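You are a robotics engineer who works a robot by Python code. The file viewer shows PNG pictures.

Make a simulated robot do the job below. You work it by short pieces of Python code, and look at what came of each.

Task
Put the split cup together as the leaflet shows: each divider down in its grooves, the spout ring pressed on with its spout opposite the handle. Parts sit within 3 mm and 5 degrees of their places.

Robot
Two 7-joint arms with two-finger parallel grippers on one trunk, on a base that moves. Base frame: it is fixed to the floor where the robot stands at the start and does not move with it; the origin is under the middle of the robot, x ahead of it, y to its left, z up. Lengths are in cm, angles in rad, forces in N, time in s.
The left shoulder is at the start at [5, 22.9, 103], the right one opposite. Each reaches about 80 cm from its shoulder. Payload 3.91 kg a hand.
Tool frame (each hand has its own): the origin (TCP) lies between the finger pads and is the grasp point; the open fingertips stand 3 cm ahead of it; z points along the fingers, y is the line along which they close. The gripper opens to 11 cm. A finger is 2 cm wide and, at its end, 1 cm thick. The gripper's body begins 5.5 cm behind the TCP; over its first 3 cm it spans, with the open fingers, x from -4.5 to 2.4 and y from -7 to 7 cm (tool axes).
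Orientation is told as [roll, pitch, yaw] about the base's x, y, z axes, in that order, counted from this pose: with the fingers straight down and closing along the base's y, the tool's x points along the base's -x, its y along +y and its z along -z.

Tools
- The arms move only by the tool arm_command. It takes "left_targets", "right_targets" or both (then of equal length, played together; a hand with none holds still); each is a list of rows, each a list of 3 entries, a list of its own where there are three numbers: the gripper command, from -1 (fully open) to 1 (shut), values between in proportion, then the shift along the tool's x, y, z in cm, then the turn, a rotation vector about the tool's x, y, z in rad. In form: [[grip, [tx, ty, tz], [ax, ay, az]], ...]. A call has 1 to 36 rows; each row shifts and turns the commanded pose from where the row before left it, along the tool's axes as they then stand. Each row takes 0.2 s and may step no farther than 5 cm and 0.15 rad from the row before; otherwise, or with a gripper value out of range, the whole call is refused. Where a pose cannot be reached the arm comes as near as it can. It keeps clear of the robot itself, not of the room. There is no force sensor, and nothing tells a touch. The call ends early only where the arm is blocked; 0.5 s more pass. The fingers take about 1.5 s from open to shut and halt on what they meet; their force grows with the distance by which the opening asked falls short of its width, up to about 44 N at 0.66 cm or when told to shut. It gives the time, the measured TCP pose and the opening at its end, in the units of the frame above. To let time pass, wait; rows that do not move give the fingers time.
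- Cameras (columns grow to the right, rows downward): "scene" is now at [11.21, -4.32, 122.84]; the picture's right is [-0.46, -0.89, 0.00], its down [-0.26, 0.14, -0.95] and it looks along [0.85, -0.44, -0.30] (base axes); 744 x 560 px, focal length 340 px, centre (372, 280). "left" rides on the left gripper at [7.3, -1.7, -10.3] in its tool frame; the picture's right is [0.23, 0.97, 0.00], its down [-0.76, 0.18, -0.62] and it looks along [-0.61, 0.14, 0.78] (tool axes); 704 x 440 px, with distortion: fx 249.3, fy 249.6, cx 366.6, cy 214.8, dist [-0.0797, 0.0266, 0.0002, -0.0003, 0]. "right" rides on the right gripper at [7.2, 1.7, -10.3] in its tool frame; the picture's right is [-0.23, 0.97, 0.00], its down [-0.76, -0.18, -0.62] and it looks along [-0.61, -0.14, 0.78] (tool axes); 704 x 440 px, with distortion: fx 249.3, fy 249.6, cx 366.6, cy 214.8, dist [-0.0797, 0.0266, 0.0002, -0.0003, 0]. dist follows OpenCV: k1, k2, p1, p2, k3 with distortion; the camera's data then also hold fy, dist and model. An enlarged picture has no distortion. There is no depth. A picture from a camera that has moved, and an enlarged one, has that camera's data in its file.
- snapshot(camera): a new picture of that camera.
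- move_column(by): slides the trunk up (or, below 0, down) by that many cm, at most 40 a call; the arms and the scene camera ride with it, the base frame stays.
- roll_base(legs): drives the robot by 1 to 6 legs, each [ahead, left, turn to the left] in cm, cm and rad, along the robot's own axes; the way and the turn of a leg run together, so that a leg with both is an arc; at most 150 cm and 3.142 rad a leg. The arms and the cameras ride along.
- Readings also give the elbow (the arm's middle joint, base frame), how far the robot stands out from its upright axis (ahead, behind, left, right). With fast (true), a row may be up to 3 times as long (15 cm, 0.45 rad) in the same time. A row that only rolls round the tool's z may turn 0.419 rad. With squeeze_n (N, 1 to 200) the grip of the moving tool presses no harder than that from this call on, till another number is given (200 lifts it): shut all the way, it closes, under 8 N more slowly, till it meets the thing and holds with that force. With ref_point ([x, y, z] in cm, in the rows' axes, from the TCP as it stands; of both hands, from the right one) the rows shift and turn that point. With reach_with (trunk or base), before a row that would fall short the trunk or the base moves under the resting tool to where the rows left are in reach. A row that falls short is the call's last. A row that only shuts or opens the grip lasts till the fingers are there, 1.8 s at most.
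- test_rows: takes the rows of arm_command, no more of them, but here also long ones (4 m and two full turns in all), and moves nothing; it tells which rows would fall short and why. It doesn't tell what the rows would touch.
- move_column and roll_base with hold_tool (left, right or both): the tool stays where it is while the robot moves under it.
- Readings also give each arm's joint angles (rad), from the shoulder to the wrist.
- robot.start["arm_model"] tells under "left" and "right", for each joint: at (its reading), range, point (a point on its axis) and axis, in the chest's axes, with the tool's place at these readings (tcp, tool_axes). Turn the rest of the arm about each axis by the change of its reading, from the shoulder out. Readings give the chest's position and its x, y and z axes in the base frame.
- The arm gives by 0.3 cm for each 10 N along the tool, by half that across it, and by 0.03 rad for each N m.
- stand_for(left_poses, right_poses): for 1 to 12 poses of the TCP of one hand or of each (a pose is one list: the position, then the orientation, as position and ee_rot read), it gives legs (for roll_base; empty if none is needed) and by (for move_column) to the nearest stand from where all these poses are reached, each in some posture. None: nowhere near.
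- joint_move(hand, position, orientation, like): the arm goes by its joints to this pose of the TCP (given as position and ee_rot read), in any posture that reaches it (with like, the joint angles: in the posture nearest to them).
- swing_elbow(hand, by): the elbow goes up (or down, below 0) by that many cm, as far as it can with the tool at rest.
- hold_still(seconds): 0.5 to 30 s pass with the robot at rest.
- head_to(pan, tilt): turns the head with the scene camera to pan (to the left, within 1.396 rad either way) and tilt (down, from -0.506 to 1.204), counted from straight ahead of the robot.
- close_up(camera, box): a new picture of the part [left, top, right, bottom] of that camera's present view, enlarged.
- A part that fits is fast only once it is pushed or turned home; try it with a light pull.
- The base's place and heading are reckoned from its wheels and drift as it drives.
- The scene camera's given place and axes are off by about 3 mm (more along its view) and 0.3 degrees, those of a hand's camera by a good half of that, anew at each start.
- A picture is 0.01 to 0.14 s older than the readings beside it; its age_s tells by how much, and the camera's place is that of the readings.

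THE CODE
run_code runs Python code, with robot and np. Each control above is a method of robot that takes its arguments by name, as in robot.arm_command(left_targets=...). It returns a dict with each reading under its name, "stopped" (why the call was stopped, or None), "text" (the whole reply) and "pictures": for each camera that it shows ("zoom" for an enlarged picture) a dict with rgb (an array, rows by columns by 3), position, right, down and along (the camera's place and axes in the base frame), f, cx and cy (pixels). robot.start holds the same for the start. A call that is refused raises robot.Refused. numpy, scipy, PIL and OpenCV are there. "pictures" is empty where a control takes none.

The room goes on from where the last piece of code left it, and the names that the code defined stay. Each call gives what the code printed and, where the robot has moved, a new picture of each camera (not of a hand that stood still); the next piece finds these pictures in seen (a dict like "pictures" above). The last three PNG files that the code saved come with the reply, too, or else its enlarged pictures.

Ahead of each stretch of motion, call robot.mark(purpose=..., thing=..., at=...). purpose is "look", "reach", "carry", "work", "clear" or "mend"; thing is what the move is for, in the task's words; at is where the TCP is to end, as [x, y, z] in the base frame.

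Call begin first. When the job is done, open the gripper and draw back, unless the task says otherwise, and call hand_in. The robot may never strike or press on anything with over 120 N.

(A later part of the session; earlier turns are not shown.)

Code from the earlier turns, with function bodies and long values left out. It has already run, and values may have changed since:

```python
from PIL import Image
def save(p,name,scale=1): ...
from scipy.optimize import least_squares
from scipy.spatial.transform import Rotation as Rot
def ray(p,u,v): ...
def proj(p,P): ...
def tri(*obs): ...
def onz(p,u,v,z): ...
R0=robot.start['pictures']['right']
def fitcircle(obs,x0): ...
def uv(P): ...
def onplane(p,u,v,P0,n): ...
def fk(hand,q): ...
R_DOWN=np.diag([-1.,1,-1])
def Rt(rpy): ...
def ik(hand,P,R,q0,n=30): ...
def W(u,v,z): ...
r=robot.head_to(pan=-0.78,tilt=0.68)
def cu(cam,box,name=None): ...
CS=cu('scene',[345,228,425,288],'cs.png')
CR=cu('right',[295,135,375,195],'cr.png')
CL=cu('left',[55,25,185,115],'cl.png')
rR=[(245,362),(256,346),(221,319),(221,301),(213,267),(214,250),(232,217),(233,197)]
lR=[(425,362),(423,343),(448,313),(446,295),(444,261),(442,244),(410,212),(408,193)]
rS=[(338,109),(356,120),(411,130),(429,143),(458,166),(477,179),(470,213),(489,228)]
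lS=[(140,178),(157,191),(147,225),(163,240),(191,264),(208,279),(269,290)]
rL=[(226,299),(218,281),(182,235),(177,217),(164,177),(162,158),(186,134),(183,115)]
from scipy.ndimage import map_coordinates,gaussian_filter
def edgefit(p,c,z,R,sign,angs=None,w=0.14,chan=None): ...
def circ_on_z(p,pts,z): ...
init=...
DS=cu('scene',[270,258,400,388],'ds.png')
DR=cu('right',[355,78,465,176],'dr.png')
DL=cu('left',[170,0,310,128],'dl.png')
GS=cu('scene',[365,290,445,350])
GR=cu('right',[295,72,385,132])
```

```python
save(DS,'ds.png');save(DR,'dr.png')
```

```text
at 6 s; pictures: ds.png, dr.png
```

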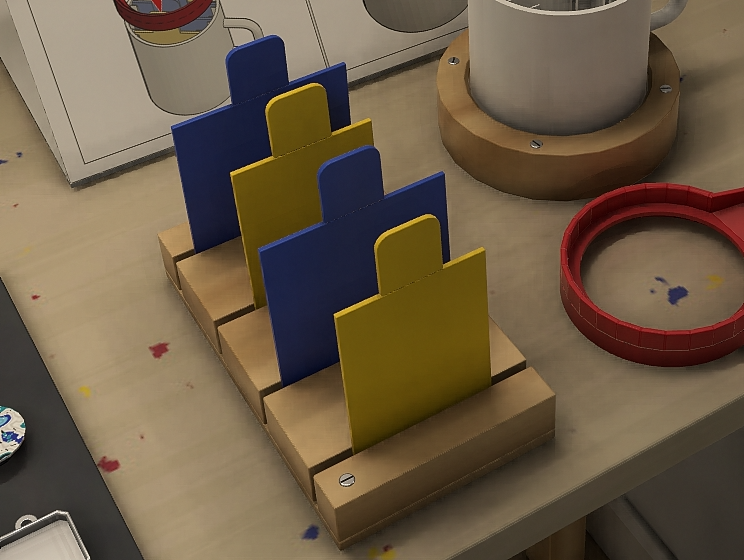

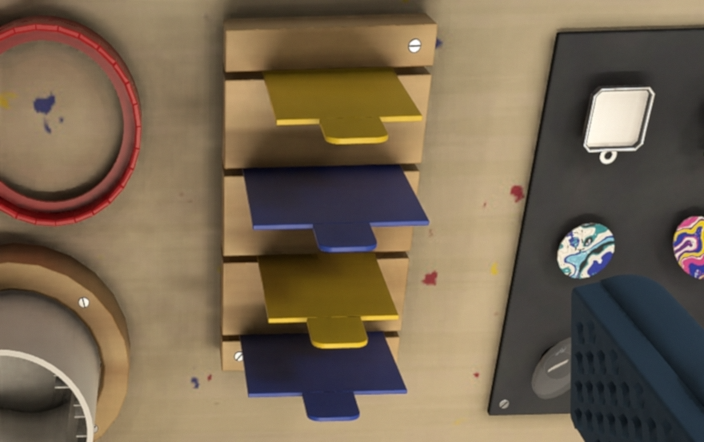

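```python
OBS={}
def add(n,*o):
    OBS.setdefault(n,[]).extend(o)
for p in (DS,CS,GS): p['cam']='S'
for p in (DR,CR,GR): p['cam']='R'
for p in (DL,CL): p['cam']='L'
add('y1l',(DS,335,315),(DR,421,118),(DL,372,124));add('y1r',(DS,484,248),(DR,277,123),(DL,219,47))
add('b1l',(DS,259,249),(DR,428,223),(DL,379,240));add('b1r',(DS,444,172),(DR,253,227),(DL,196,155))
add('y2l',(DS,232,173),(DR,398,317),(DL,349,325));add('y2r',(DS,371,120),(DR,268,320),(DL,215,267))
add('b2l',(DS,172,127),(DR,406,391),(DL,358,405));add('b2r',(DS,345,63),(DR,248,395),(DL,195,339))
add('rs',(DS,347,480),(DR,415,45),(DL,451,98))
add('s1',(CS,541,472),(CR,220,76),(CL,309,49));add('s2',(GS,75,14),(CR,459,70),(CL,558,159));add('s3',(CS,83,411),(CL,571,365))
add('blob',(GS,380,340),(GR,359,209));add('red',(DS,160,350),(DR,517,192),(DL,556,305));add('red2',(DS,35,297),(DR,477,375)) 
OBS.pop('red2')
add('blue',(DS,311,532),(DL,494,123))
for i in range(1,8): add('r%d'%i,(CR,*rR[i]),(CS,*rS[i]),(CL,*rL[i]))
for i in range(7): add('l%d'%i,(CR,*lR[i]),(CS,*lS[i]))
add('sp1',(GS,642,140),(GR,129,232));add('sp2',(GS,591,98),(GR,138,287))
def corr(p,c):
    # c: 3 shift, 3 rot in camera axes
    M=np.array([p['right'],p['down'],p['along']],float).T
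    u_,_,vt=np.linalg.svd(M);M=u_@vt
    q=dict(p);q['position']=np.array(p['position'])+M@c[:3];M2=M@Rot.from_rotvec(c[3:]).as_matrix()
    q['right'],q['down'],q['along']=M2.T;return q
CAL={k:np.zeros(6) for k in 'SRL'}
SIG={'S':np.array([.3,.3,.5,.005,.005,.005]),'R':np.array([.17,.17,.25,.003,.003,.003]),'L':np.array([.17,.17,.25,.003,.003,.003])}
def bundle():
    names=list(OBS);X0=np.array([tri(*OBS[n])[0] for n in names])
    def f(x):
        cal={k:x[6*i:6*i+6] for i,k in enumerate('SRL')};X=x[18:].reshape(-1,3);out=[cal[k]/SIG[k] for k in 'SRL'];cache={}
        for n,P in zip(names,X):
            for p,u,v in OBS[n]:
                if id(p) not in cache: cache[id(p)]=corr(p,cal[p['cam']])
                q=cache[id(p)];d=np.linalg.norm(P-q['position'])
                out.append((proj(q,P)[0]-[u,v])/max(1.2,0.03*q['f']/d))
        return np.concatenate(out)
    s=least_squares(f,np.r_[np.zeros(18),X0.ravel()],loss='soft_l1')
    for i,k in enumerate('SRL'): CAL[k]=s.x[6*i:6*i+6]
    print('rms',np.sqrt((s.fun**2).mean()),'max',np.abs(s.fun).max());print(CAL)
    return dict(zip(names,s.x[18:].reshape(-1,3)))
PT=bundle()
for n,P in PT.items(): print(n,P,uv(P))
def cc(p): return corr(p,CAL[p['cam']])
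for k in ('y1','b1','y2','b2'):
    d=PT[k+'l']-PT[k+'r'];print(k,(PT[k+'l']+PT[k+'r'])/2,np.linalg.norm(d),np.arctan2(-d[0],d[1]))
for i in range(1,7):
    d=PT['l%d'%i]-PT['r%d'%i];print(i,np.arctan2(-d[0],d[1]),np.linalg.norm(d))
```

```text
rms 4.642423455288875 max 54.03430978228968
{'S': array([-0.129,  0.065, -0.247,  0.001,  0.002, -0.004]), 'R': array([ 0.037, -0.005, -0.301,  0.   ,  0.001, -0.   ]), 'L': array([-0.137, -0.024,  0.174, -0.001,  0.001,  0.001])}
y1l [ 66.973 -33.704  95.631] [ 72.451 -19.292  95.631]
y1r [ 65.751 -39.754  95.639] [ 72.493 -25.464  95.639]
b1l [ 71.518 -33.735  95.648] [ 76.907 -18.393  95.648]
b1r [ 69.944 -41.51   95.616] [ 76.956 -26.325  95.616]
y2l [ 75.705 -35.478  95.654] [ 81.361 -19.243  95.654]
y2r [ 74.511 -41.577  95.547] [ 81.44  -25.457  95.547]
b2l [ 79.753 -35.41   95.609] [ 85.309 -18.348  95.609]
b2r [ 78.203 -43.197  95.594] [ 85.386 -26.288  95.594]
rs [ 65.793 -32.554  88.322] [ 71.061 -18.408  88.322]
s1 [ 72.85  -58.736  88.528] [ 83.324 -42.593  88.528]
s2 [ 74.383 -51.114  88.549] [ 83.266 -34.819  88.549]
s3 [ 81.943 -52.63   88.577] [ 90.976 -34.756  88.577]
blob [ 64.95  -50.796  85.517] [ 73.967 -36.437  85.517]
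red [ 72.044 -29.19   93.177] [ 76.492 -13.836  93.177]
blue [ 66.593 -31.173  85.563] [ 71.561 -16.892  85.563]
r1 [ 79.081 -58.722  95.323] [ 89.42  -41.305  95.323]
r2 [ 77.963 -59.434  95.219] [ 88.472 -42.23   95.219]
r3 [ 77.326 -59.256  95.255] [ 87.811 -42.187  95.255]
r4 [ 76.138 -59.036  95.31 ] [ 86.604 -42.214  95.31 ]
r5 [ 75.558 -58.856  95.311] [ 85.999 -42.156  95.311]
r6 [ 74.709 -57.882  95.247] [ 84.969 -41.377  95.247]
r7 [ 74.09  -57.686  95.25 ] [ 84.323 -41.312  95.25 ]
l0 [ 80.932 -53.689  95.164] [ 90.202 -35.999  95.164]
l1 [ 80.21  -53.538  95.228] [ 89.465 -35.999  95.228]
l2 [ 79.361 -52.46   95.236] [ 88.414 -35.117  95.236]
l3 [ 78.752 -52.361  95.188] [ 87.797 -35.145  95.188]
l4 [ 77.557 -52.074  95.287] [ 86.569 -35.109  95.287]
l5 [ 76.988 -52.004  95.223] [ 85.998 -35.157  95.223]
l6 [ 75.748 -52.635  95.248] [ 84.913 -36.028  95.248]
sp1 [ 63.526 -57.511  87.828] [ 73.946 -43.302  87.828]
sp2 [ 65.136 -57.835  87.785] [ 75.589 -43.289  87.785]
y1 [ 66.362 -36.729  95.635] 6.1721554271222745 -0.19919979670058527
b1 [ 70.731 -37.622  95.632] 7.932424581939052 -0.19979316310593864
y2 [ 75.108 -38.528  95.6  ] 6.214945689728791 -0.19323482868631242
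b2 [ 78.978 -39.304  95.602] 7.9397687280502005 -0.19637665064509743
1 -0.21451799127442395 5.306503017907259
2 -0.19785979555382538 7.112682544184965
3 -0.2039447139727422 7.04160786966566
4 -0.20100682076462448 7.105747238988466
5 -0.2057767900111954 6.99933109402043
6 -0.19558376733571523 5.349554464086327
at 6 s; pictures: none, as the robot has not moved
```

```python
OBS.pop('red');PT=bundle()
for k in ('y1','b1','y2','b2'):
    d=PT[k+'l']-PT[k+'r'];print(k,(PT[k+'l']+PT[k+'r'])/2,np.linalg.norm(d),np.arctan2(-d[0],d[1]))
ST={'r':r}
def pose(): 
    r=ST['r'];return np.array(r['right_position'],float),Rt(r['right_ee_rot'])
def G(w): return float(np.clip(1-2*w/11.,-1,1))
def torows(poses,start=None):
    P0,R0_=start or pose();rows=[]
    for g,P,R in poses:
        rows.append([float(g),[float(a) for a in R0_.T@(P-P0)],[float(a) for a in Rot.from_matrix(R0_.T@R).as_rotvec()]]);P0,R0_=P,R
    return rows
def ease(n,a=0.25):
    t=np.linspace(0,1,n+1);tt=np.linspace(0,1,1001);v=np.minimum(1,np.minimum(tt,1-tt)/a);s=np.cumsum(v);s=(s-s[0])/(s[-1]-s[0]);return np.interp(t,tt,s)[1:]
def line(P1,R1_,n,g0,g1=None,start=None,a=0.25):
    P0,R0_=start or pose();g1=g0 if g1 is None else g1;dr=Rot.from_matrix(R1_@R0_.T).as_rotvec()
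    return [(g0+(g1-g0)*s,P0+(np.array(P1)-P0)*s,Rot.from_rotvec(dr*s).as_matrix()@R0_) for s in ease(n,a)]
def go(poses,**kw):
    r=robot.arm_command(right_targets=torows(poses),**kw);ST['r']=r
    print('stopped',r['stopped'],'t',r['t'],'pos',r['right_position'],'rot',r['right_ee_rot'],'open',r['right_opening'],'q',r['right_joint angles'],'elbow',r['right_elbow'],'chest',r['chest position'])
    print('  target',poses[-1][1],Rot.from_matrix(poses[-1][2]@R_DOWN.T).as_euler('xyz'));return r
def test(poses): print(robot.test_rows(right_targets=torows(poses))['text'])
yawR=-0.198-np.pi/2
B1=(PT['b1l']+PT['b1r'])/2
path=line([B1[0],B1[1],103.2],Rt([0,0,yawR]),16,-1,G(2.6))
test(path)
```

```text
rms 0.5003920237061786 max 3.057501996936825
{'S': array([-0.128,  0.075, -0.196,  0.002,  0.002, -0.004]), 'R': array([ 0.035, -0.015, -0.288,  0.001,  0.001, -0.   ]), 'L': array([-0.137, -0.011,  0.152, -0.001,  0.   ,  0.001])}
y1 [ 66.341 -36.722  95.69 ] 6.163468523475811 -0.19927844501928976
b1 [ 70.703 -37.615  95.689] 7.9207615637250335 -0.1997734460034319
y2 [ 75.074 -38.518  95.658] 6.205422809931171 -0.1933806743302387
b2 [ 78.936 -39.292  95.662] 7.927338628241842 -0.1962748612871152
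every row is in reach
at 6 s; pictures: scene
```

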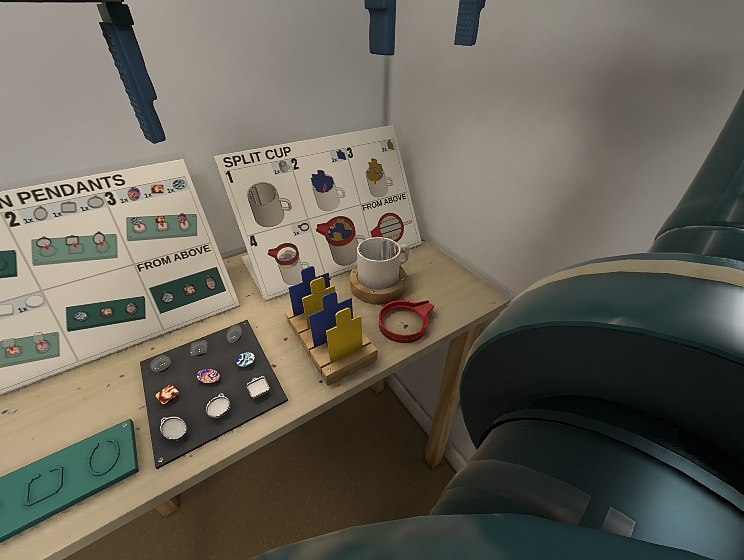

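```python
B1=(PT['b1l']+PT['b1r'])/2
robot.mark(purpose='reach',thing='blue divider',at=[B1[0],B1[1],99.5])
r=go(line([B1[0],B1[1],103.2],Rt([0,0,yawR]),16,-1,G(2.6)))
```

```text
stopped None t 9.5 pos [70.6, -37.45, 103.34] rot [0.006, 0.004, -1.77] open 2.62 q [-0.63, 2.353, 0.449, 1.911, -1.052, 1.093, -0.74] elbow [47.73, -52.1, 134.99] chest [27.91, -7.96, 117.95]
  target [ 70.703 -37.615 103.2  ] [ 0.     0.    -1.769]
at 10 s; pictures: scene, right
```

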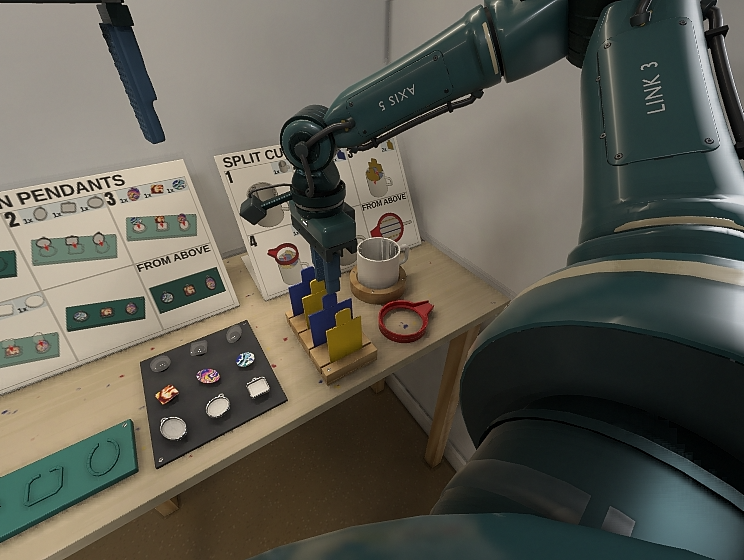

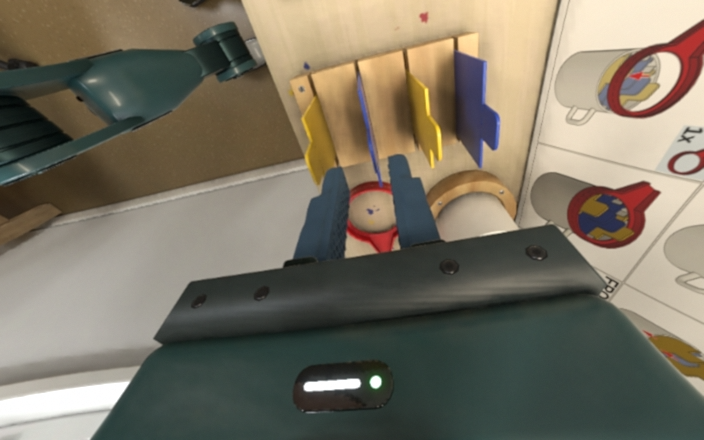

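```python
def cu(cam,box,name=None):
    p=robot.close_up(camera=cam,box=box)['pictures']['zoom'];p['cam']=cam[0].upper()
    if name: save(p,name)
    return p
H1=cu('right',[270,30,530,230],'h1.png')
H1b=cu('right',[310,125,440,230],'h1b.png')
S1=cu('scene',[285,245,385,345],'s1.png')
P1=pose()
print({k:v for k,v in H1.items() if k!='rgb'})
for n in ('b1l','b1r','y1l','y1r','y2l','y2r','b2l','b2r','rs','blob','s2','s3'): print(n,proj(cc(H1),PT[n]),proj(H1,PT[n]))
```

```text
{'position': array([ 73.69, -30.65, 113.62]), 'right': array([ 0.911, -0.412,  0.004]), 'down': array([-0.326, -0.714,  0.62 ]), 'along': array([-0.253, -0.566, -0.784]), 'f': 521.1, 'cx': 276.5, 'cy': 408.7, 'age_s': 0.11, 'cam': 'R'}
b1l [[249.788 152.756]] [[251.08  147.438]]
b1r [[298.527 356.749]] [[300.437 355.376]]
y1l [[129.932 211.41 ]] [[129.254 207.539]]
y1r [[188.563 359.835]] [[188.979 358.579]]
y2l [[392.005 148.098]] [[395.904 142.492]]
y2r [[406.514 316.315]] [[410.085 314.209]]
b2l [[522.022  84.397]] [[528.761  76.993]]
b2r [[509.875 315.743]] [[515.065 313.542]]
rs [[128.297 145.621]] [[127.877 141.786]]
blob [[278.333 406.712]] [[279.621 406.206]]
s2 [[423.879 390.375]] [[426.673 389.595]]
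s3 [[558.453 366.351]] [[562.787 365.225]]
at 10 s; pictures: h1.png, h1b.png, s1.png
```

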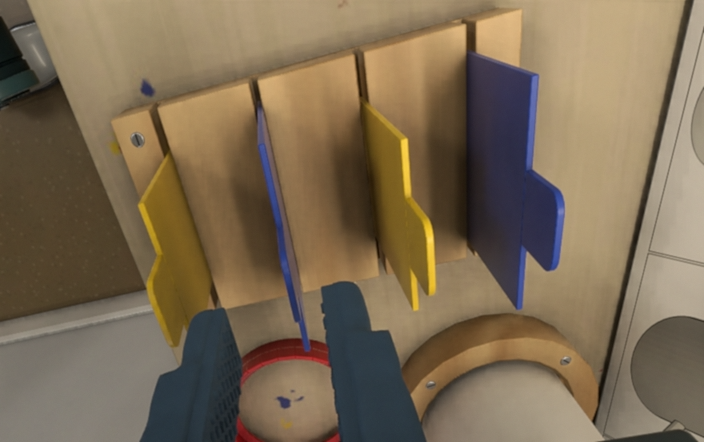

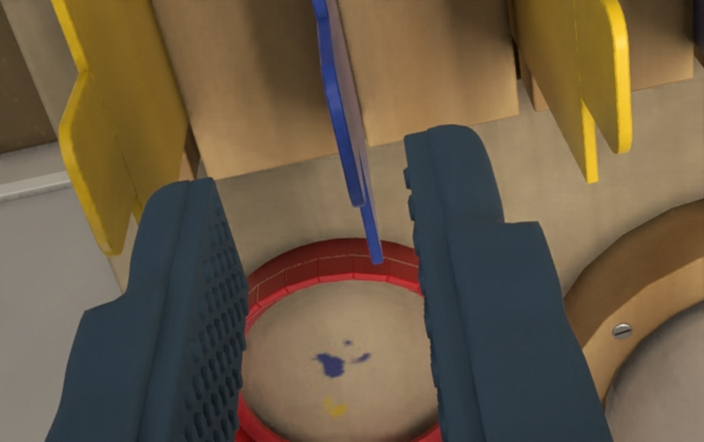

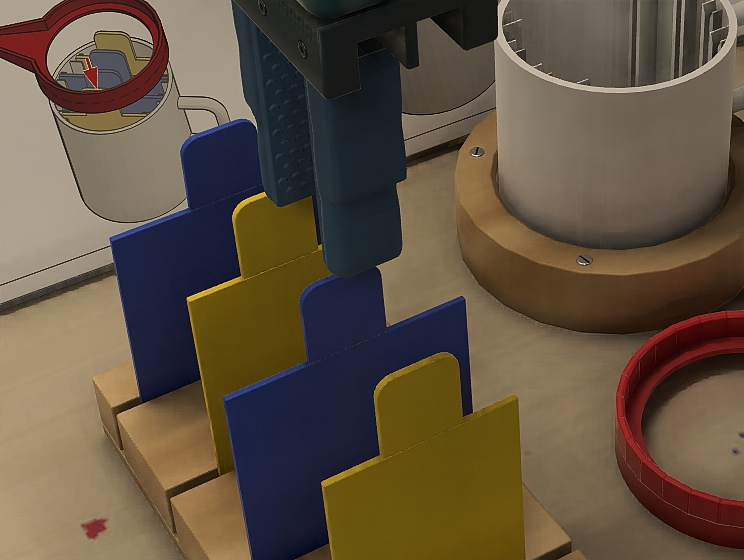

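```python
for n,q in dict(b1l=(260,146),b1r=(307,350),y1l=(141,204),y2l=(404,138),y2r=(416,309),b2l=(535,74),b2r=(520,308),rs=(138,140),blob=(285,402),s2=(431,384),s3=(566,361),blue=(147,88)).items(): add(n,(H1,*q))
for n,q in dict(b1l=(224,397),b1r=(464,297),y1l=(323,483),y1r=(517,396),y2l=(189,298),b2l=(111,238),s2=(584,260),s3=(477,152)).items(): add(n,(S1,*q))
PT=bundle()
for k in ('y1','b1','y2','b2'):
    d=PT[k+'l']-PT[k+'r'];print(k,(PT[k+'l']+PT[k+'r'])/2,np.linalg.norm(d),np.arctan2(-d[0],d[1]))
def tool(P,ps=None):
    P0,R0_=ps or pose();return (np.array(P)-P0)@R0_
def untool(p,ps=None):
    P0,R0_=ps or pose();return P0+np.array(p)@R0_.T
from PIL import ImageDraw
def overlay(p,segs,name,scale=1,pts=(),cal=True):
    q=cc(p) if cal else p
    im=Image.fromarray(p['rgb'].astype(np.uint8)).resize((int(p['rgb'].shape[1]*scale),int(p['rgb'].shape[0]*scale)),Image.LANCZOS);d=ImageDraw.Draw(im)
    for s in segs:
        px=(proj(q,np.array(s))+0.5)*scale-0.5;d.line([tuple(a) for a in px],fill=(0,255,0),width=1)
    for P in pts:
        x,y=(proj(q,P)[0]+0.5)*scale-0.5;d.line([x-4,y,x+4,y],fill=(255,0,255));d.line([x,y-4,x,y+4],fill=(255,0,255))
    im.save(name)
def fingers(w,ps=None):
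    return [untool(np.array([[1,s*y,0],[1,s*y,3],[-1,s*y,3],[-1,s*y,0]]),ps) for s in (1,-1) for y in (w/2,w/2+1)]
print(tool(PT['b1l']),tool(PT['b1r']))
overlay(H1b,fingers(2.62),'o1.png',1.4,[PT['b1r']]);overlay(S1,fingers(2.62),'o2.png',1.4,[PT['b1r'],PT['b1l']])
```

```text
rms 0.5134026331737793 max 2.954406676530066
{'S': array([-0.157,  0.112, -0.094,  0.001,  0.001, -0.004]), 'R': array([ 0.007,  0.029, -0.148, -0.001, -0.   , -0.001]), 'L': array([-0.208,  0.044,  0.302, -0.003,  0.001,  0.   ])}
y1 [ 66.606 -36.844  95.321] 6.21288019496934 -0.19949944409860845
b1 [ 70.979 -37.724  95.358] 7.966264209788728 -0.19730636371520047
y2 [ 75.408 -38.645  95.275] 6.255738752426645 -0.19465995527265015
b2 [ 79.306 -39.424  95.278] 8.004783252165042 -0.19365988083107516
[3.757 0.371 7.971] [-4.209  0.386  7.995]
at 10 s; pictures: o1.png, o2.png
```

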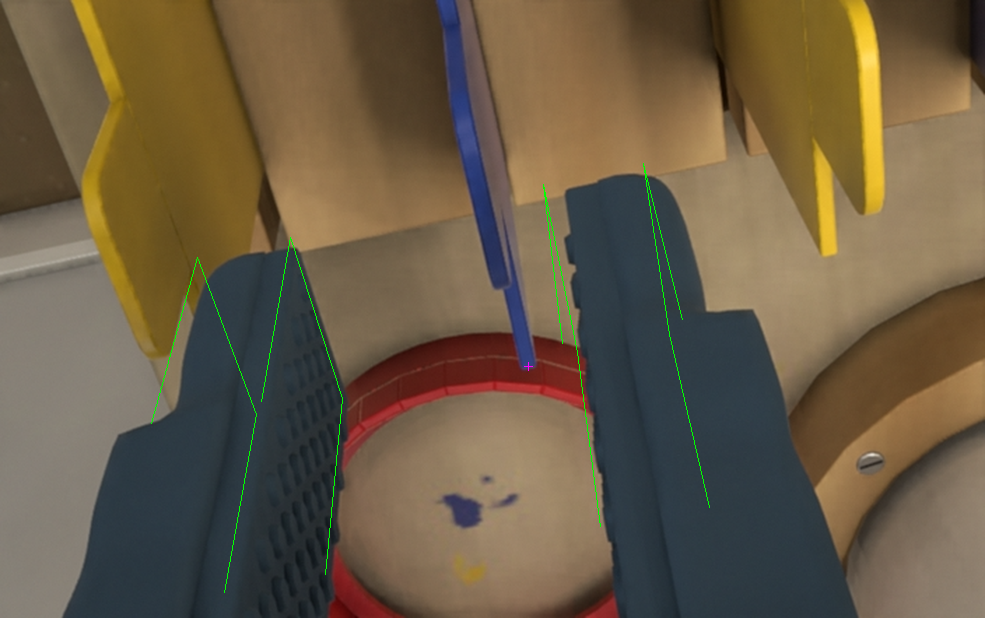

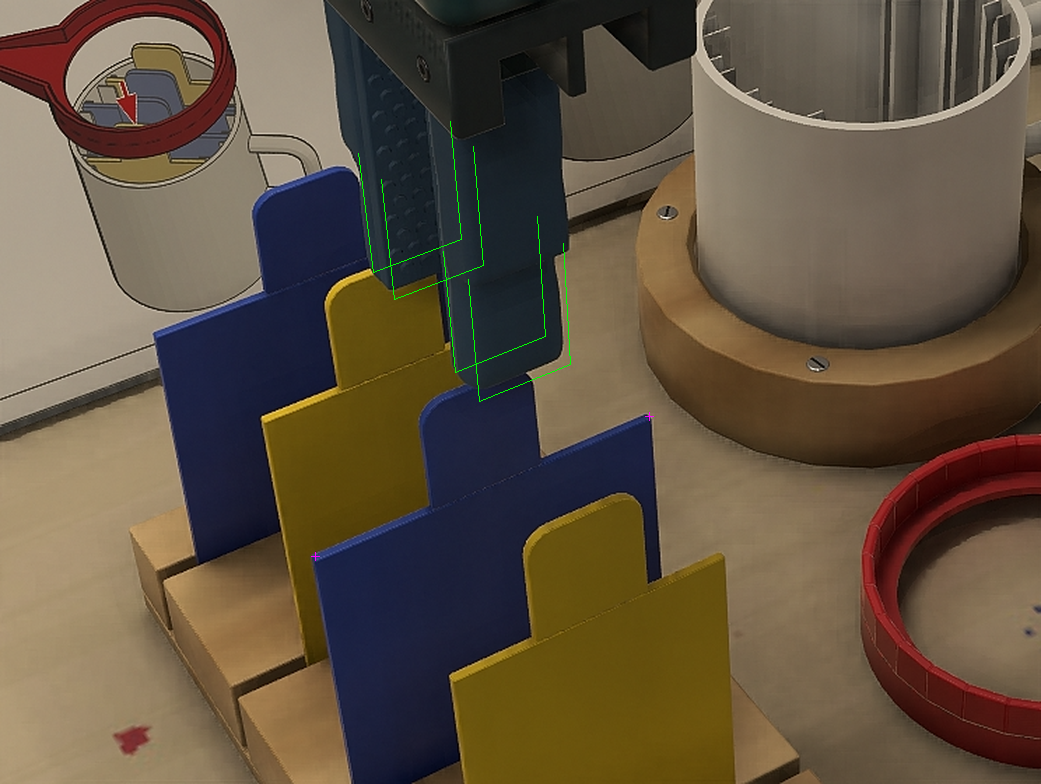

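```python
Ka=cu('right',[170,260,290,335],'ka.png');Kb=cu('right',[430,225,560,305],'kb.png');Kc=cu('right',[315,145,415,208],'kc.png')
```

```text
at 10 s; pictures: ka.png, kb.png, kc.png
```

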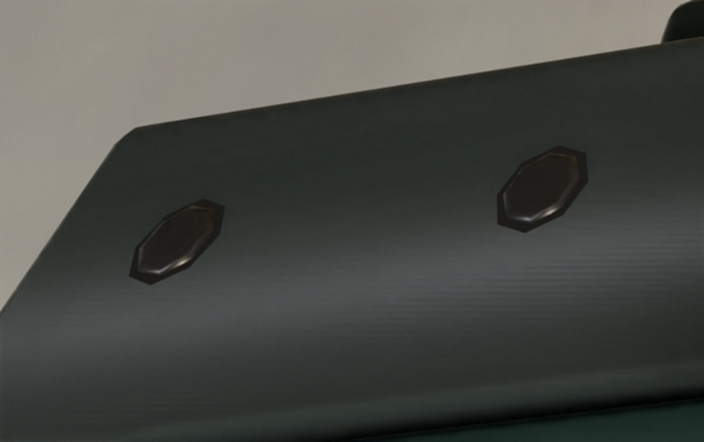

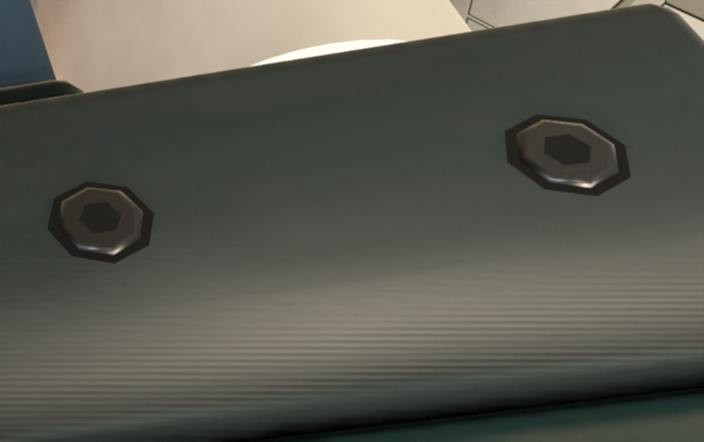

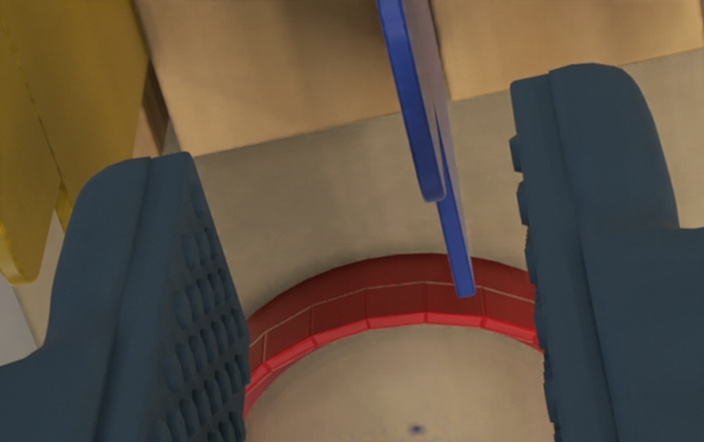

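```python
Pt,Rt1=P1
for p,q in [(Ka,(176,242)),(Ka,(543,189)),(Kb,(101,222)),(Kb,(567,154))]:
    print(tool(onplane(p,*q,untool([2.4,0,0],P1),Rt1[:,0]),P1))
for q in [(190,153),(511,83),(150,157),(549,72)]: print(tool(onplane(Kc,*q,untool([0,0,2.95],P1),Rt1[:,2]),P1))
TOOLOBS=[] # (picture,pose,fn(params)->tool point,(u,v),sigma cm)
# params: xs,zs,ya,yb, xt,zt,yt,yt2
TP0=np.array([2.4,-6.5,2.5,5,0.9,2.95,1.38,1.7]);TPS=np.array([.15,2,2,3,.1,.1,.1,.3])
TOOLOBS+=[(Ka,P1,lambda t:[t[0],-t[3],t[1]],(176,242),.01),(Ka,P1,lambda t:[t[0],-t[2],t[1]],(543,189),.01),(Kb,P1,lambda t:[t[0],t[2],t[1]],(101,222),.01),(Kb,P1,lambda t:[t[0],t[3],t[1]],(567,154),.01),
 (Kc,P1,lambda t:[t[4],-t[6],t[5]],(190,153),.025),(Kc,P1,lambda t:[t[4],t[6],t[5]],(511,83),.025),(Kc,P1,lambda t:[t[4],-t[7],t[5]],(150,157),.025),(Kc,P1,lambda t:[t[4],t[7],t[5]],(549,72),.025)]
from scipy.sparse import lil_matrix
def bundle():
    names=list(OBS);X0=np.array([tri(*OBS[n])[0] for n in names]);nt=len(TP0)
    pics={}
    for i,n in enumerate(names):
        for p,u,v in OBS[n]: pics.setdefault(id(p),(p,[],[]));pics[id(p)][1].append(i);pics[id(p)][2].append((u,v))
    # one small nuisance offset for each camera stand
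    keys=sorted({(p['cam'],tuple(np.round(p['position'],2))) for p,_,_ in pics.values()});nk=len(keys);NS=np.array([.03,.03,.03,.0008,.0008,.0008])
    def f(x):
        cal={k:x[6*i:6*i+6] for i,k in enumerate('SRL')};t=x[18:18+nt];nu=x[18+nt:18+nt+6*nk].reshape(-1,6);X=x[18+nt+6*nk:].reshape(-1,3)
        out=[cal[k]/SIG[k] for k in 'SRL']+[(t-TP0)/TPS,(nu/NS).ravel()]
        for p,idx,px in pics.values():
            q=corr(p,cal[p['cam']]+nu[keys.index((p['cam'],tuple(np.round(p['position'],2))))]);P=X[idx];d=np.linalg.norm(P-q['position'],axis=1)
            out.append(((proj(q,P)-np.array(px))/np.maximum(1.2,0.03*q['f']/d)[:,None]).ravel())
        for p,ps,fn,px,sg in TOOLOBS:
            q=corr(p,cal[p['cam']]);P=untool(fn(t),ps);d=np.linalg.norm(P-q['position']);out.append((proj(q,P)[0]-px)/(sg*q['f']/d))
        return np.concatenate(out)
    s=least_squares(f,np.r_[np.zeros(18),TP0,np.zeros(6*nk),X0.ravel()],loss='soft_l1',x_scale='jac',max_nfev=60)
    for i,k in enumerate('SRL'): CAL[k]=s.x[6*i:6*i+6]
    print('rms',np.sqrt((s.fun**2).mean()),'max',np.abs(s.fun).max());print(CAL,s.x[18:18+nt]);print(s.x[18+nt:18+nt+6*nk].reshape(-1,6))
    return dict(zip(names,s.x[18+nt+6*nk:].reshape(-1,3)))
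PT=bundle()
for k in ('y1','b1','y2','b2'):
    d=PT[k+'l']-PT[k+'r'];print(k,(PT[k+'l']+PT[k+'r'])/2,np.linalg.norm(d),np.arctan2(-d[0],d[1]))
print(tool(PT['b1l']),tool(PT['b1r']),PT['blob'],PT['rs'],PT['r3'])
overlay(H1b,fingers(2.62),'o1.png',1.4,[PT['b1r']]);overlay(S1,fingers(2.62),'o2.png',1.4,[PT['b1r'],PT['b1l']])
```

```text
[ 2.4   -4.259 -6.483]
[ 2.4   -2.252 -6.475]
[ 2.4    2.616 -6.458]
[ 2.4    4.628 -6.446]
[ 0.906 -1.244  2.95 ]
[0.929 1.506 2.95 ]
[ 0.946 -1.585  2.95 ]
[0.956 1.825 2.95 ]
rms 0.47360422987894246 max 3.026544373812761
{'S': array([-0.152,  0.098, -0.165,  0.   ,  0.001, -0.002]), 'R': array([-0.154,  0.084, -0.195,  0.   ,  0.002,  0.002]), 'L': array([-0.176,  0.017,  0.222, -0.004,  0.001,  0.002])} [ 2.318 -6.536  2.519  4.598  0.915  2.965  1.395  1.733]
[[-0.004  0.001  0.002 -0.     0.     0.   ]
 [ 0.008 -0.005 -0.007  0.     0.    -0.   ]
 [ 0.006  0.004  0.004 -0.    -0.     0.   ]
 [ 0.002  0.004  0.002 -0.     0.    -0.   ]
 [-0.003 -0.003 -0.003  0.    -0.     0.   ]]
y1 [ 66.538 -36.797  95.385] 6.2186821123351965 -0.1989957239539517
b1 [ 70.901 -37.678  95.432] 7.968145990239665 -0.19761656533001984
y2 [ 75.323 -38.601  95.365] 6.246672962229701 -0.19562970826076903
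b2 [ 79.218 -39.386  95.368] 7.99395488387385 -0.19549647459712624
[3.788 0.287 7.887] [-4.18   0.299  7.931] [ 65.131 -50.916  85.196] [ 65.994 -32.607  88.023] [ 77.539 -59.434  94.982]
at 10 s; pictures: o1.png, o2.png
```

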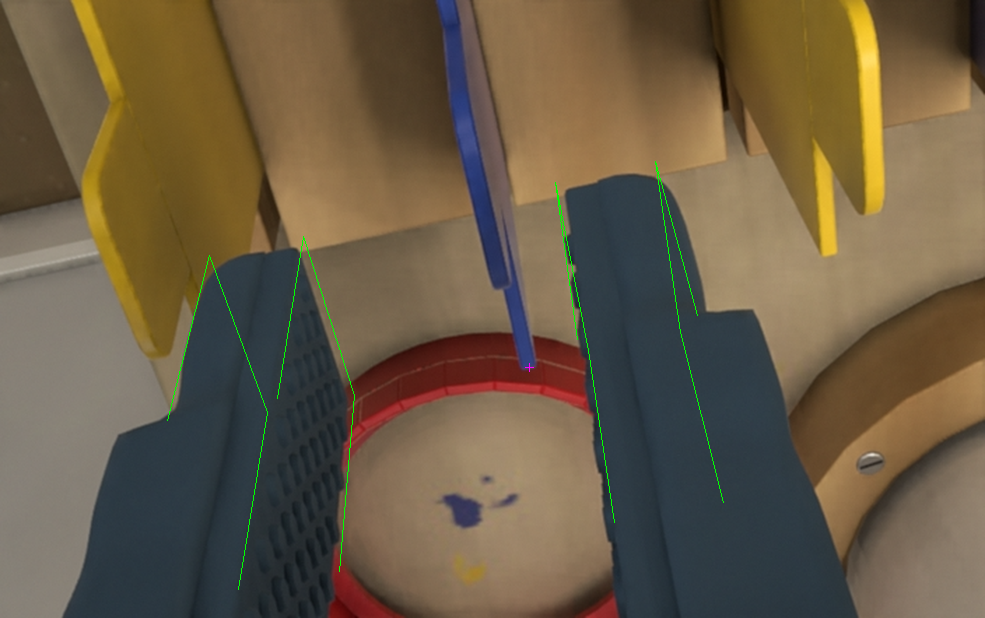

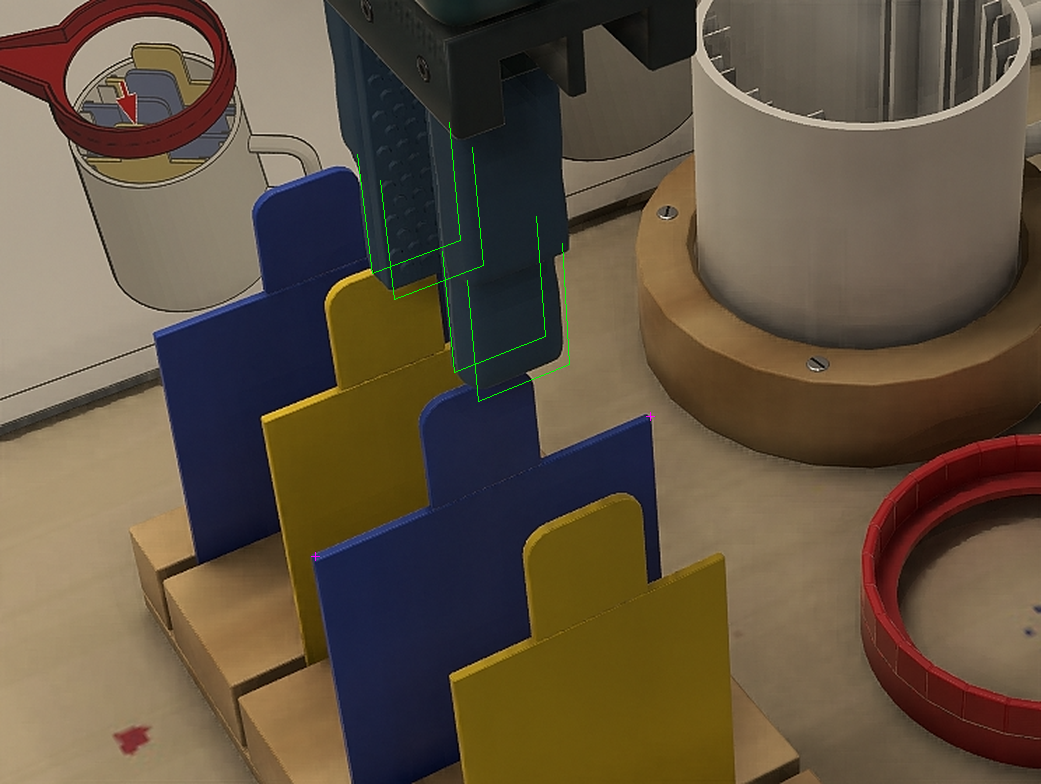

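```python
B1=(PT['b1l']+PT['b1r'])/2
Rg=Rt([0,0,-0.197-np.pi/2]);Pg=np.array([B1[0],B1[1],99.3])
path=line(Pg,Rg,4,G(2.6),G(1.4))+[(1,Pg,Rg)]
r=go(path,squeeze_n=30)
H2=cu('right',[300,70,450,230],'h2.png');S2=cu('scene',[290,260,380,350],'s2.png')
```

```text
stopped None t 11.4 pos [70.99, -37.71, 99.08] rot [-0.008, -0.001, -1.769] open 0.12 q [-0.74, 2.356, 0.442, 1.901, -1.112, 1.012, -0.721] elbow [49.32, -51.97, 133.59] chest [27.89, -7.8, 118.04]
  target [ 70.901 -37.678  99.3  ] [ 0.     0.    -1.768]
at 11 s; pictures: scene, right, h2.png, s2.png
```

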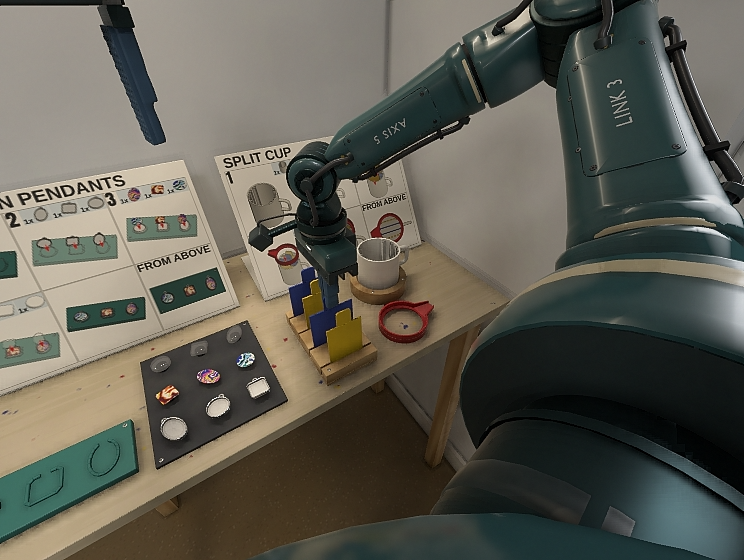

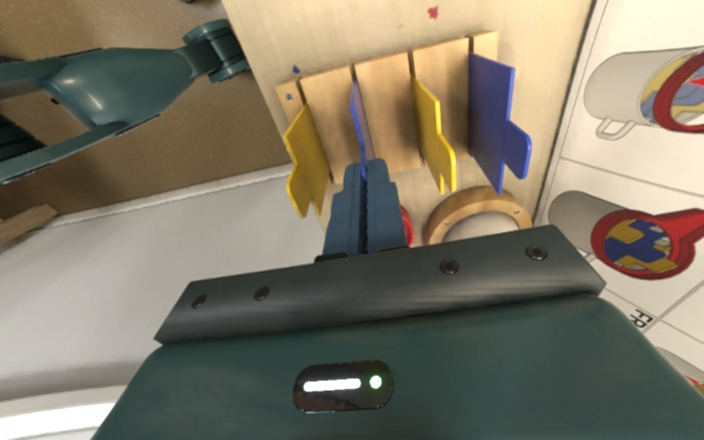

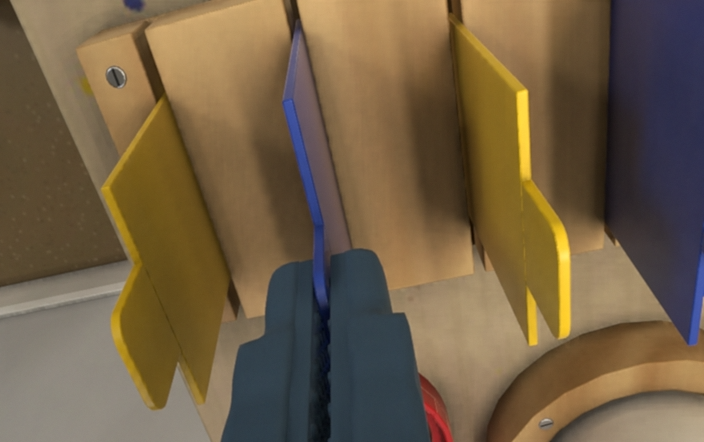

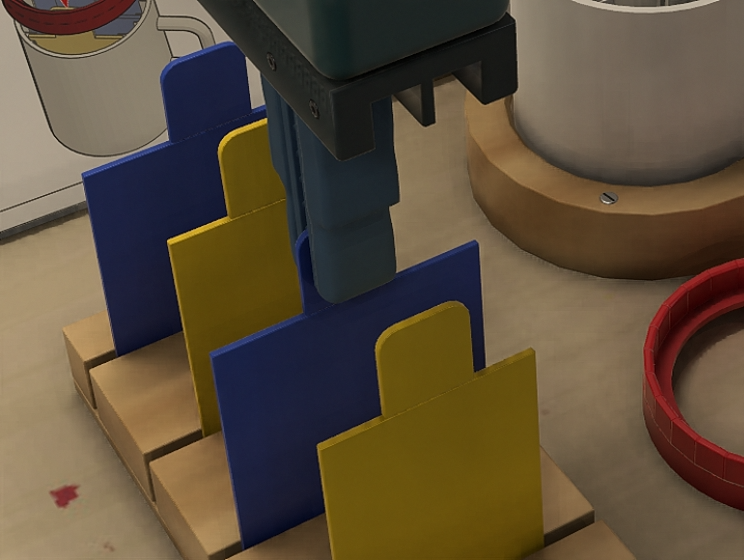

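```python
P2=pose()
for p,ps in ((H1,P1),(H2,P2),(CR,(np.array([60.03,-43.67,134.03]),Rt([-0.002,0,0.002]))),(R0,(np.array([32.0,-35.77,119.14]),Rt([-0.002,0,0])))):
    print(tool(p['position'],ps),np.array(p['right'])@ps[1],np.array(p['along'])@ps[1], repr(p['along'][0]))
for p in (CS,S1,S2): print(p['position'],p['along'],p['right'], proj(cc(p),PT['s2']))
print(onz(cc(S2),609,198,PT['s2'][2]),PT['s2'])
for n,q in dict(rs=(116,77),y1l=(107,190),y2l=(523,91),y2r=(533,344),b2r=(693,345),s2=(546,423),b1l=(288,100)).items(): print(n,onz(cc(H2),*q,PT[n][2])-PT[n])
print(r['text'])
```

```text
[  7.318   1.745 -10.241] [-0.224  0.975  0.001] [-0.608 -0.141  0.781] np.float64(-0.2533)
[  7.392   1.429 -10.409] [-0.225  0.974  0.001] [-0.607 -0.141  0.782] np.float64(-0.2643)
[  7.286   1.764 -10.344] [-0.228  0.974  0.001] [-0.607 -0.143  0.782] np.float64(0.607)
[  7.25    1.859 -10.364] [-0.228  0.974 -0.001] [-0.605 -0.141  0.783] np.float64(0.6053)
[ 36.98 -13.9  134.3 ] [ 0.553 -0.545 -0.63 ] [-0.702 -0.712  0.   ] [[260.922 589.832]]
[ 36.96 -13.91 134.37] [ 0.553 -0.545 -0.63 ] [-0.702 -0.712 -0.   ] [[584.501 260.615]]
[ 36.97 -13.9  134.47] [ 0.553 -0.545 -0.63 ] [-0.702 -0.712  0.   ] [[608.428 198.468]]
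[ 74.614 -51.275  88.241] [ 74.611 -51.245  88.241]
rs [-0.128  0.132  0.   ]
y1l [-0.116  0.089  0.   ]
y2l [-0.104  0.133  0.   ]
y2r [-0.146  0.112  0.   ]
b2r [-0.137  0.065  0.   ]
s2 [-0.124  0.142  0.   ]
b1l [-0.191  0.155  0.   ]
t: 11.4
left_position: [69.01, -15.15, 128.97]
left_ee_rot: [0.0, 0.001, 0.004]
left_opening: 11.02
left_joint angles: [2.119, -0.106, -1.311, 0.988, -1.185, 2.009, -1.887]
left_elbow: [58.85, 9.75, 134.22]
right_position: [70.99, -37.71, 99.08]
right_ee_rot: [-0.008, -0.001, -1.769]
right_opening: 0.12
right_joint angles: [-0.74, 2.356, 0.442, 1.901, -1.112, 1.012, -0.721]
right_elbow: [49.32, -51.97, 133.59]
right joints allow a turn about the tool's z of: [3.84, -2.269]
trunk travel left (down, up): [-40.0, 10.3]
robot x, y, heading: [28.29, -7.94, 0.001]
stands out: [49.0, 29.5, 29.5, 51.6]
chest position: [27.89, -7.8, 118.04]
chest axes: [[1.0, 0.0013, 0.0001], [-0.0013, 1.0, 0.0], [-0.0001, 0.0, 1.0]]
head pan, tilt: [-0.78, 0.681]
at 11 s; pictures: none, as the robot has not moved
```

```python
a_=np.array([-0.607,-0.1415,0.782]);a_/=np.linalg.norm(a_);r_=np.array([-0.227,0.974,0]);r_-=a_*(a_@r_);r_/=np.linalg.norm(r_)
MC=np.c_[r_,np.cross(a_,r_),a_];PC=np.array([7.25,1.7,-10.3])
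def intool(p):
    q=dict(p);q['position']=PC.copy();q['right'],q['down'],q['along']=MC.T;return q
def toolfromcam(q):
    # q: corrected camera in the world -> tool pose
    c=corr(intool(q),CAL['R']);Mc=np.array([c['right'],c['down'],c['along']]).T;Mw=np.array([q['right'],q['down'],q['along']]).T
    R=Mw@Mc.T;return q['position']-R@c['position'],R
NUI={}
def key(p): return (p['cam'],tuple(np.round(p['position'],2)))
NSG={'S':np.array([.04,.04,.04,.0006,.0006,.0006]),'R':np.array([.08,.08,.08,.002,.002,.002]),'L':np.array([.08,.08,.08,.002,.002,.002])}
def cc(p): return corr(p,CAL[p['cam']]+NUI.get(key(p),0))
def bundle():
    names=list(OBS);X0=np.array([PT[n] if n in PT else tri(*OBS[n])[0] for n in names]);nt=len(TP0)
    pics={}
    for i,n in enumerate(names):
        for p,u,v in OBS[n]: pics.setdefault(id(p),(p,[],[]));pics[id(p)][1].append(i);pics[id(p)][2].append((u,v))
    keys=sorted({key(p) for p,_,_ in pics.values()});nk=len(keys);NS=np.array([NSG[k[0]] for k in keys])
    def f(x):
        cal={k:x[6*i:6*i+6] for i,k in enumerate('SRL')};t=x[18:18+nt];nu=x[18+nt:18+nt+6*nk].reshape(-1,6);X=x[18+nt+6*nk:].reshape(-1,3)
        out=[cal[k]/SIG[k] for k in 'SRL']+[(t-TP0)/TPS,(nu/NS).ravel()]
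        for p,idx,px in pics.values():
            q=corr(p,cal[p['cam']]+nu[keys.index(key(p))]);P=X[idx];d=np.linalg.norm(P-q['position'],axis=1)
            out.append(((proj(q,P)-np.array(px))/np.maximum(1.2,0.025*q['f']/d)[:,None]).ravel())
        for p,ps,fn,px,sg in TOOLOBS:
            q=corr(intool(p),cal['R']);P=np.array(fn(t));d=np.linalg.norm(P-q['position']);out.append((proj(q,P)[0]-px)/(sg*q['f']/d))
        return np.concatenate(out)
    s=least_squares(f,np.r_[np.concatenate([CAL[k] for k in 'SRL']),TP0,np.concatenate([NUI.get(k,np.zeros(6)) for k in keys]),X0.ravel()],loss='soft_l1',x_scale='jac',max_nfev=40)
    for i,k in enumerate('SRL'): CAL[k]=s.x[6*i:6*i+6]
    for k,v in zip(keys,s.x[18+nt:18+nt+6*nk].reshape(-1,6)): NUI[k]=v
    print('rms',np.sqrt((s.fun**2).mean()),'max',np.abs(s.fun).max());print(CAL,s.x[18:18+nt])
    return dict(zip(names,s.x[18+nt+6*nk:].reshape(-1,3)))
for n,q in dict(rs=(116,77),y1l=(107,190),y2l=(523,91),y2r=(533,344),b2r=(693,345),s2=(546,423),blue=(134,2)).items():
    if n!='blue': add(n,(H2,*q))
for n,q in dict(y1l=(319,447),y1r=(533,349),y2l=(168,241),b2l=(83,174),s2=(609,198)).items(): add(n,(S2,*q))
PT=bundle()
for k,v in NUI.items(): print(k,v)
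def rpy(R): return Rot.from_matrix(R@R_DOWN.T).as_euler('xyz')
for p in (CR,H1,H2):
    P,R=toolfromcam(cc(p));print(P,rpy(R))
for k in ('y1','b1','y2','b2'):
    d=PT[k+'l']-PT[k+'r'];print(k,(PT[k+'l']+PT[k+'r'])/2,np.linalg.norm(d),np.arctan2(-d[0],d[1]))
for k,(p,pts) in init.items():
  if k=='L': continue
  for z in (94.9,95.1):
    q=cc(p);x,_=circ_on_z(q,pts,z)
    for it in range(2):
        e=edgefit(q,x,z,x[2],1);x,res=circ_on_z(q,e,z)
    print(k,z,x,res)
print([PT['r%d'%i][2].round(2) for i in range(1,8)],PT['blob'])
```

```text
rms 0.4563934400031423 max 3.0184372177207783
{'S': array([-0.103,  0.154, -0.21 ,  0.   ,  0.   , -0.004]), 'R': array([-0.107,  0.011, -0.201, -0.001,  0.002, -0.   ]), 'L': array([-0.099,  0.011,  0.18 , -0.002,  0.002,  0.001])} [ 2.3   -6.549  2.522  4.603  0.907  2.948  1.395  1.733]
('L', (np.float64(61.72), np.float64(-16.76), np.float64(139.1))) [-0.019  0.002  0.015 -0.001  0.001  0.   ]
('R', (np.float64(52.74), np.float64(-41.9), np.float64(144.37))) [ 0.029 -0.014 -0.029  0.     0.002 -0.   ]
('R', (np.float64(73.69), np.float64(-30.65), np.float64(113.62))) [-0.031 -0.002 -0.005 -0.    -0.002  0.   ]
('R', (np.float64(73.93), np.float64(-30.75), np.float64(109.47))) [ 0.06   0.023  0.018 -0.001  0.001  0.   ]
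('S', (np.float64(36.96), np.float64(-13.91), np.float64(134.37))) [ 0.003  0.008  0.001 -0.     0.    -0.   ]
('S', (np.float64(36.97), np.float64(-13.9), np.float64(134.47))) [ 0.002  0.003  0.007 -0.    -0.    -0.   ]
('S', (np.float64(36.98), np.float64(-13.9), np.float64(134.3))) [-0.007 -0.008 -0.009  0.    -0.     0.   ]
[ 59.97  -43.563 134.085] [-0.001  0.     0.002]
[ 70.611 -37.385 103.295] [ 0.003  0.003 -1.768]
[ 70.805 -37.583  99.198] [-0.008 -0.002 -1.767]
y1 [ 66.502 -36.741  95.344] 6.210546922168464 -0.19878851906098643
b1 [ 70.874 -37.613  95.387] 7.967704932427207 -0.19720702188452469
y2 [ 75.301 -38.517  95.324] 6.256166151069779 -0.19860450172745667
b2 [ 79.185 -39.298  95.349] 7.988901240537023 -0.19667973805502634
S 94.9 [ 77.95  -56.052   4.213] 0.005424493847558054
S 95.1 [ 77.742 -55.837   4.192] 0.005445733738452141
R 94.9 [ 77.787 -55.877   4.205] 0.005146376459988833
R 95.1 [ 77.686 -55.822   4.189] 0.005256910524956471
[np.float64(95.02), np.float64(94.92), np.float64(94.95), np.float64(95.01), np.float64(94.99), np.float64(94.95), np.float64(94.95)] [ 65.112 -50.866  85.167]
at 11 s; pictures: none, as the robot has not moved
```

```python
from scipy.interpolate import PchipInterpolator
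ST['cmd']=(np.array([70.83,-37.62,99.18]),Rt([-0.007,-0.002,-1.768]))
def pose(): return ST['cmd']
def go(poses,**kw):
    r=robot.arm_command(right_targets=torows(poses),**kw);ST['r']=r;ST['cmd']=(np.array(poses[-1][1]),poses[-1][2])
    print('stopped',r['stopped'],'t',r['t'],'pos',r['right_position'],'rot',r['right_ee_rot'],'open',r['right_opening'],'q',r['right_joint angles'],'elbow',r['right_elbow'])
    print('  target',poses[-1][1],rpy(poses[-1][2]));return r
def curve(wps,R1_,n,g0,g1=None,rs=(0,1),gs=(0,1),a=0.25,start=None,dyaw=None):
    P0,R0_=start or pose();g1=g0 if g1 is None else g1
    Wp=np.array([P0]+[np.array(w,float) for w in wps]);t=np.r_[0,np.cumsum(np.linalg.norm(np.diff(Wp,axis=0),axis=1))];t/=t[-1]
    sp=PchipInterpolator(t,Wp);dr=Rot.from_matrix(R1_@R0_.T).as_rotvec();out=[]
    if dyaw is not None: dr=Rot.from_matrix(Rot.from_rotvec([0,0,-dyaw]).as_matrix()@R1_@R0_.T).as_rotvec()
    for s in ease(n,a):
        k=np.clip((s-rs[0])/(rs[1]-rs[0]),0,1);kg=np.clip((s-gs[0])/(gs[1]-gs[0]),0,1)
        R=Rot.from_rotvec(dr*k).as_matrix()@R0_
        if dyaw is not None: R=Rot.from_rotvec([0,0,dyaw*k]).as_matrix()@R
        out.append((g0+(g1-g0)*kg,sp(s),R))
    return out
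CUP=np.array([77.72,-55.83,95.05]);cyaw=-0.201
def groove(off): return CUP+off*np.array([np.cos(cyaw),np.sin(cyaw),0])
Rc=Rt([0,0,cyaw-np.pi/2]);T=groove(0.9)
path=curve([[70.83,-37.62,103],[70.7,-38.6,108.5],[71.3,-43,112.2],[75,-51,112.4],[T[0],T[1],110.4]],Rc,16,1,rs=(0.15,0.9))
print(np.array([p[1] for p in path]))
robot.mark(purpose='carry',thing='blue divider',at=[T[0],T[1],98.6])
r=go(path)
```

```text
[[ 70.83  -37.62   99.505]
 [ 70.83  -37.62  100.466]
 [ 70.83  -37.62  102.059]
 [ 70.813 -37.687 104.315]
 [ 70.731 -38.134 106.937]
 [ 70.715 -38.908 109.13 ]
 [ 70.936 -40.787 111.187]
 [ 71.313 -43.064 112.204]
 [ 72.029 -45.308 112.303]
 [ 73.157 -47.702 112.367]
 [ 74.447 -50.042 112.397]
 [ 75.713 -52.165 112.262]
 [ 76.92  -53.906 111.618]
 [ 77.84  -55.095 110.964]
 [ 78.411 -55.785 110.541]
 [ 78.602 -56.01  110.4  ]]
stopped None t 15.0 pos [78.83, -56.16, 110.41] rot [-0.003, -0.003, -1.768] open 0.13 q [-0.768, 2.297, 0.48, 1.134, -0.937, 1.44, -1.41] elbow [49.14, -53.21, 132.19]
  target [ 78.602 -56.01  110.4  ] [ 0.     0.    -1.772]
at 15 s; pictures: scene, right
```

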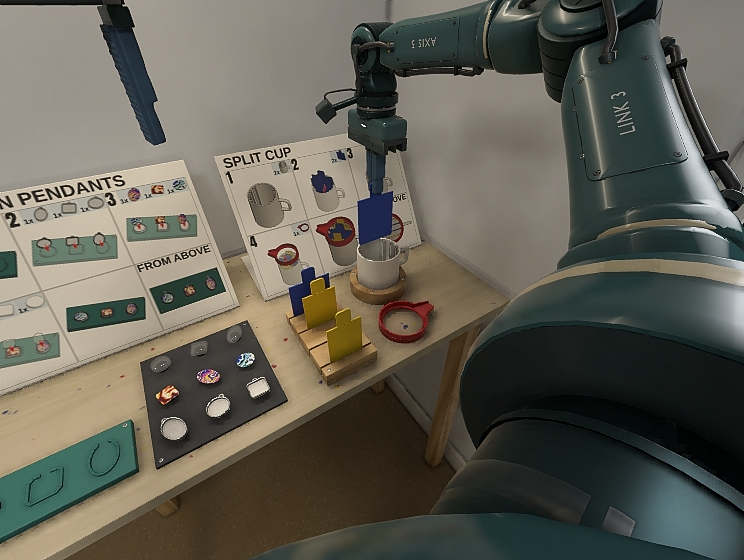

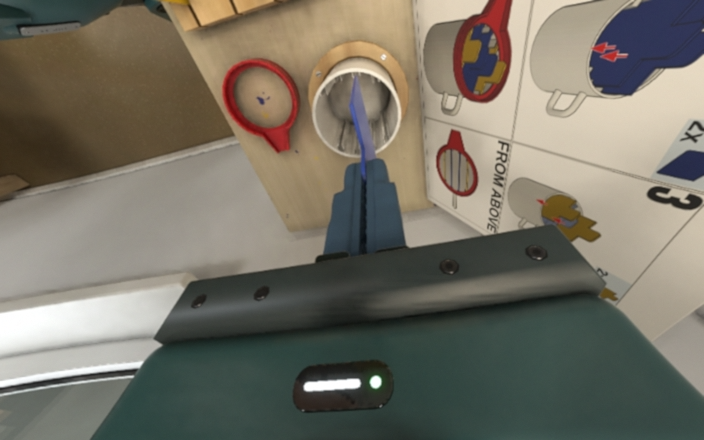

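```python
H3=cu('right',[270,50,450,163],'h3.png');S3=cu('scene',[335,185,425,275],'s3.png');H3b=cu('right',[315,52,400,105],'h3b.png')
L3=cu('left',[0,0,200,125]);save(L3,'/tmp/l3.png')
save(H3,'h3.png');save(S3,'s3.png');save(H3b,'h3b.png')
```

```text
at 15 s; pictures: h3.png, s3.png, h3b.png
```

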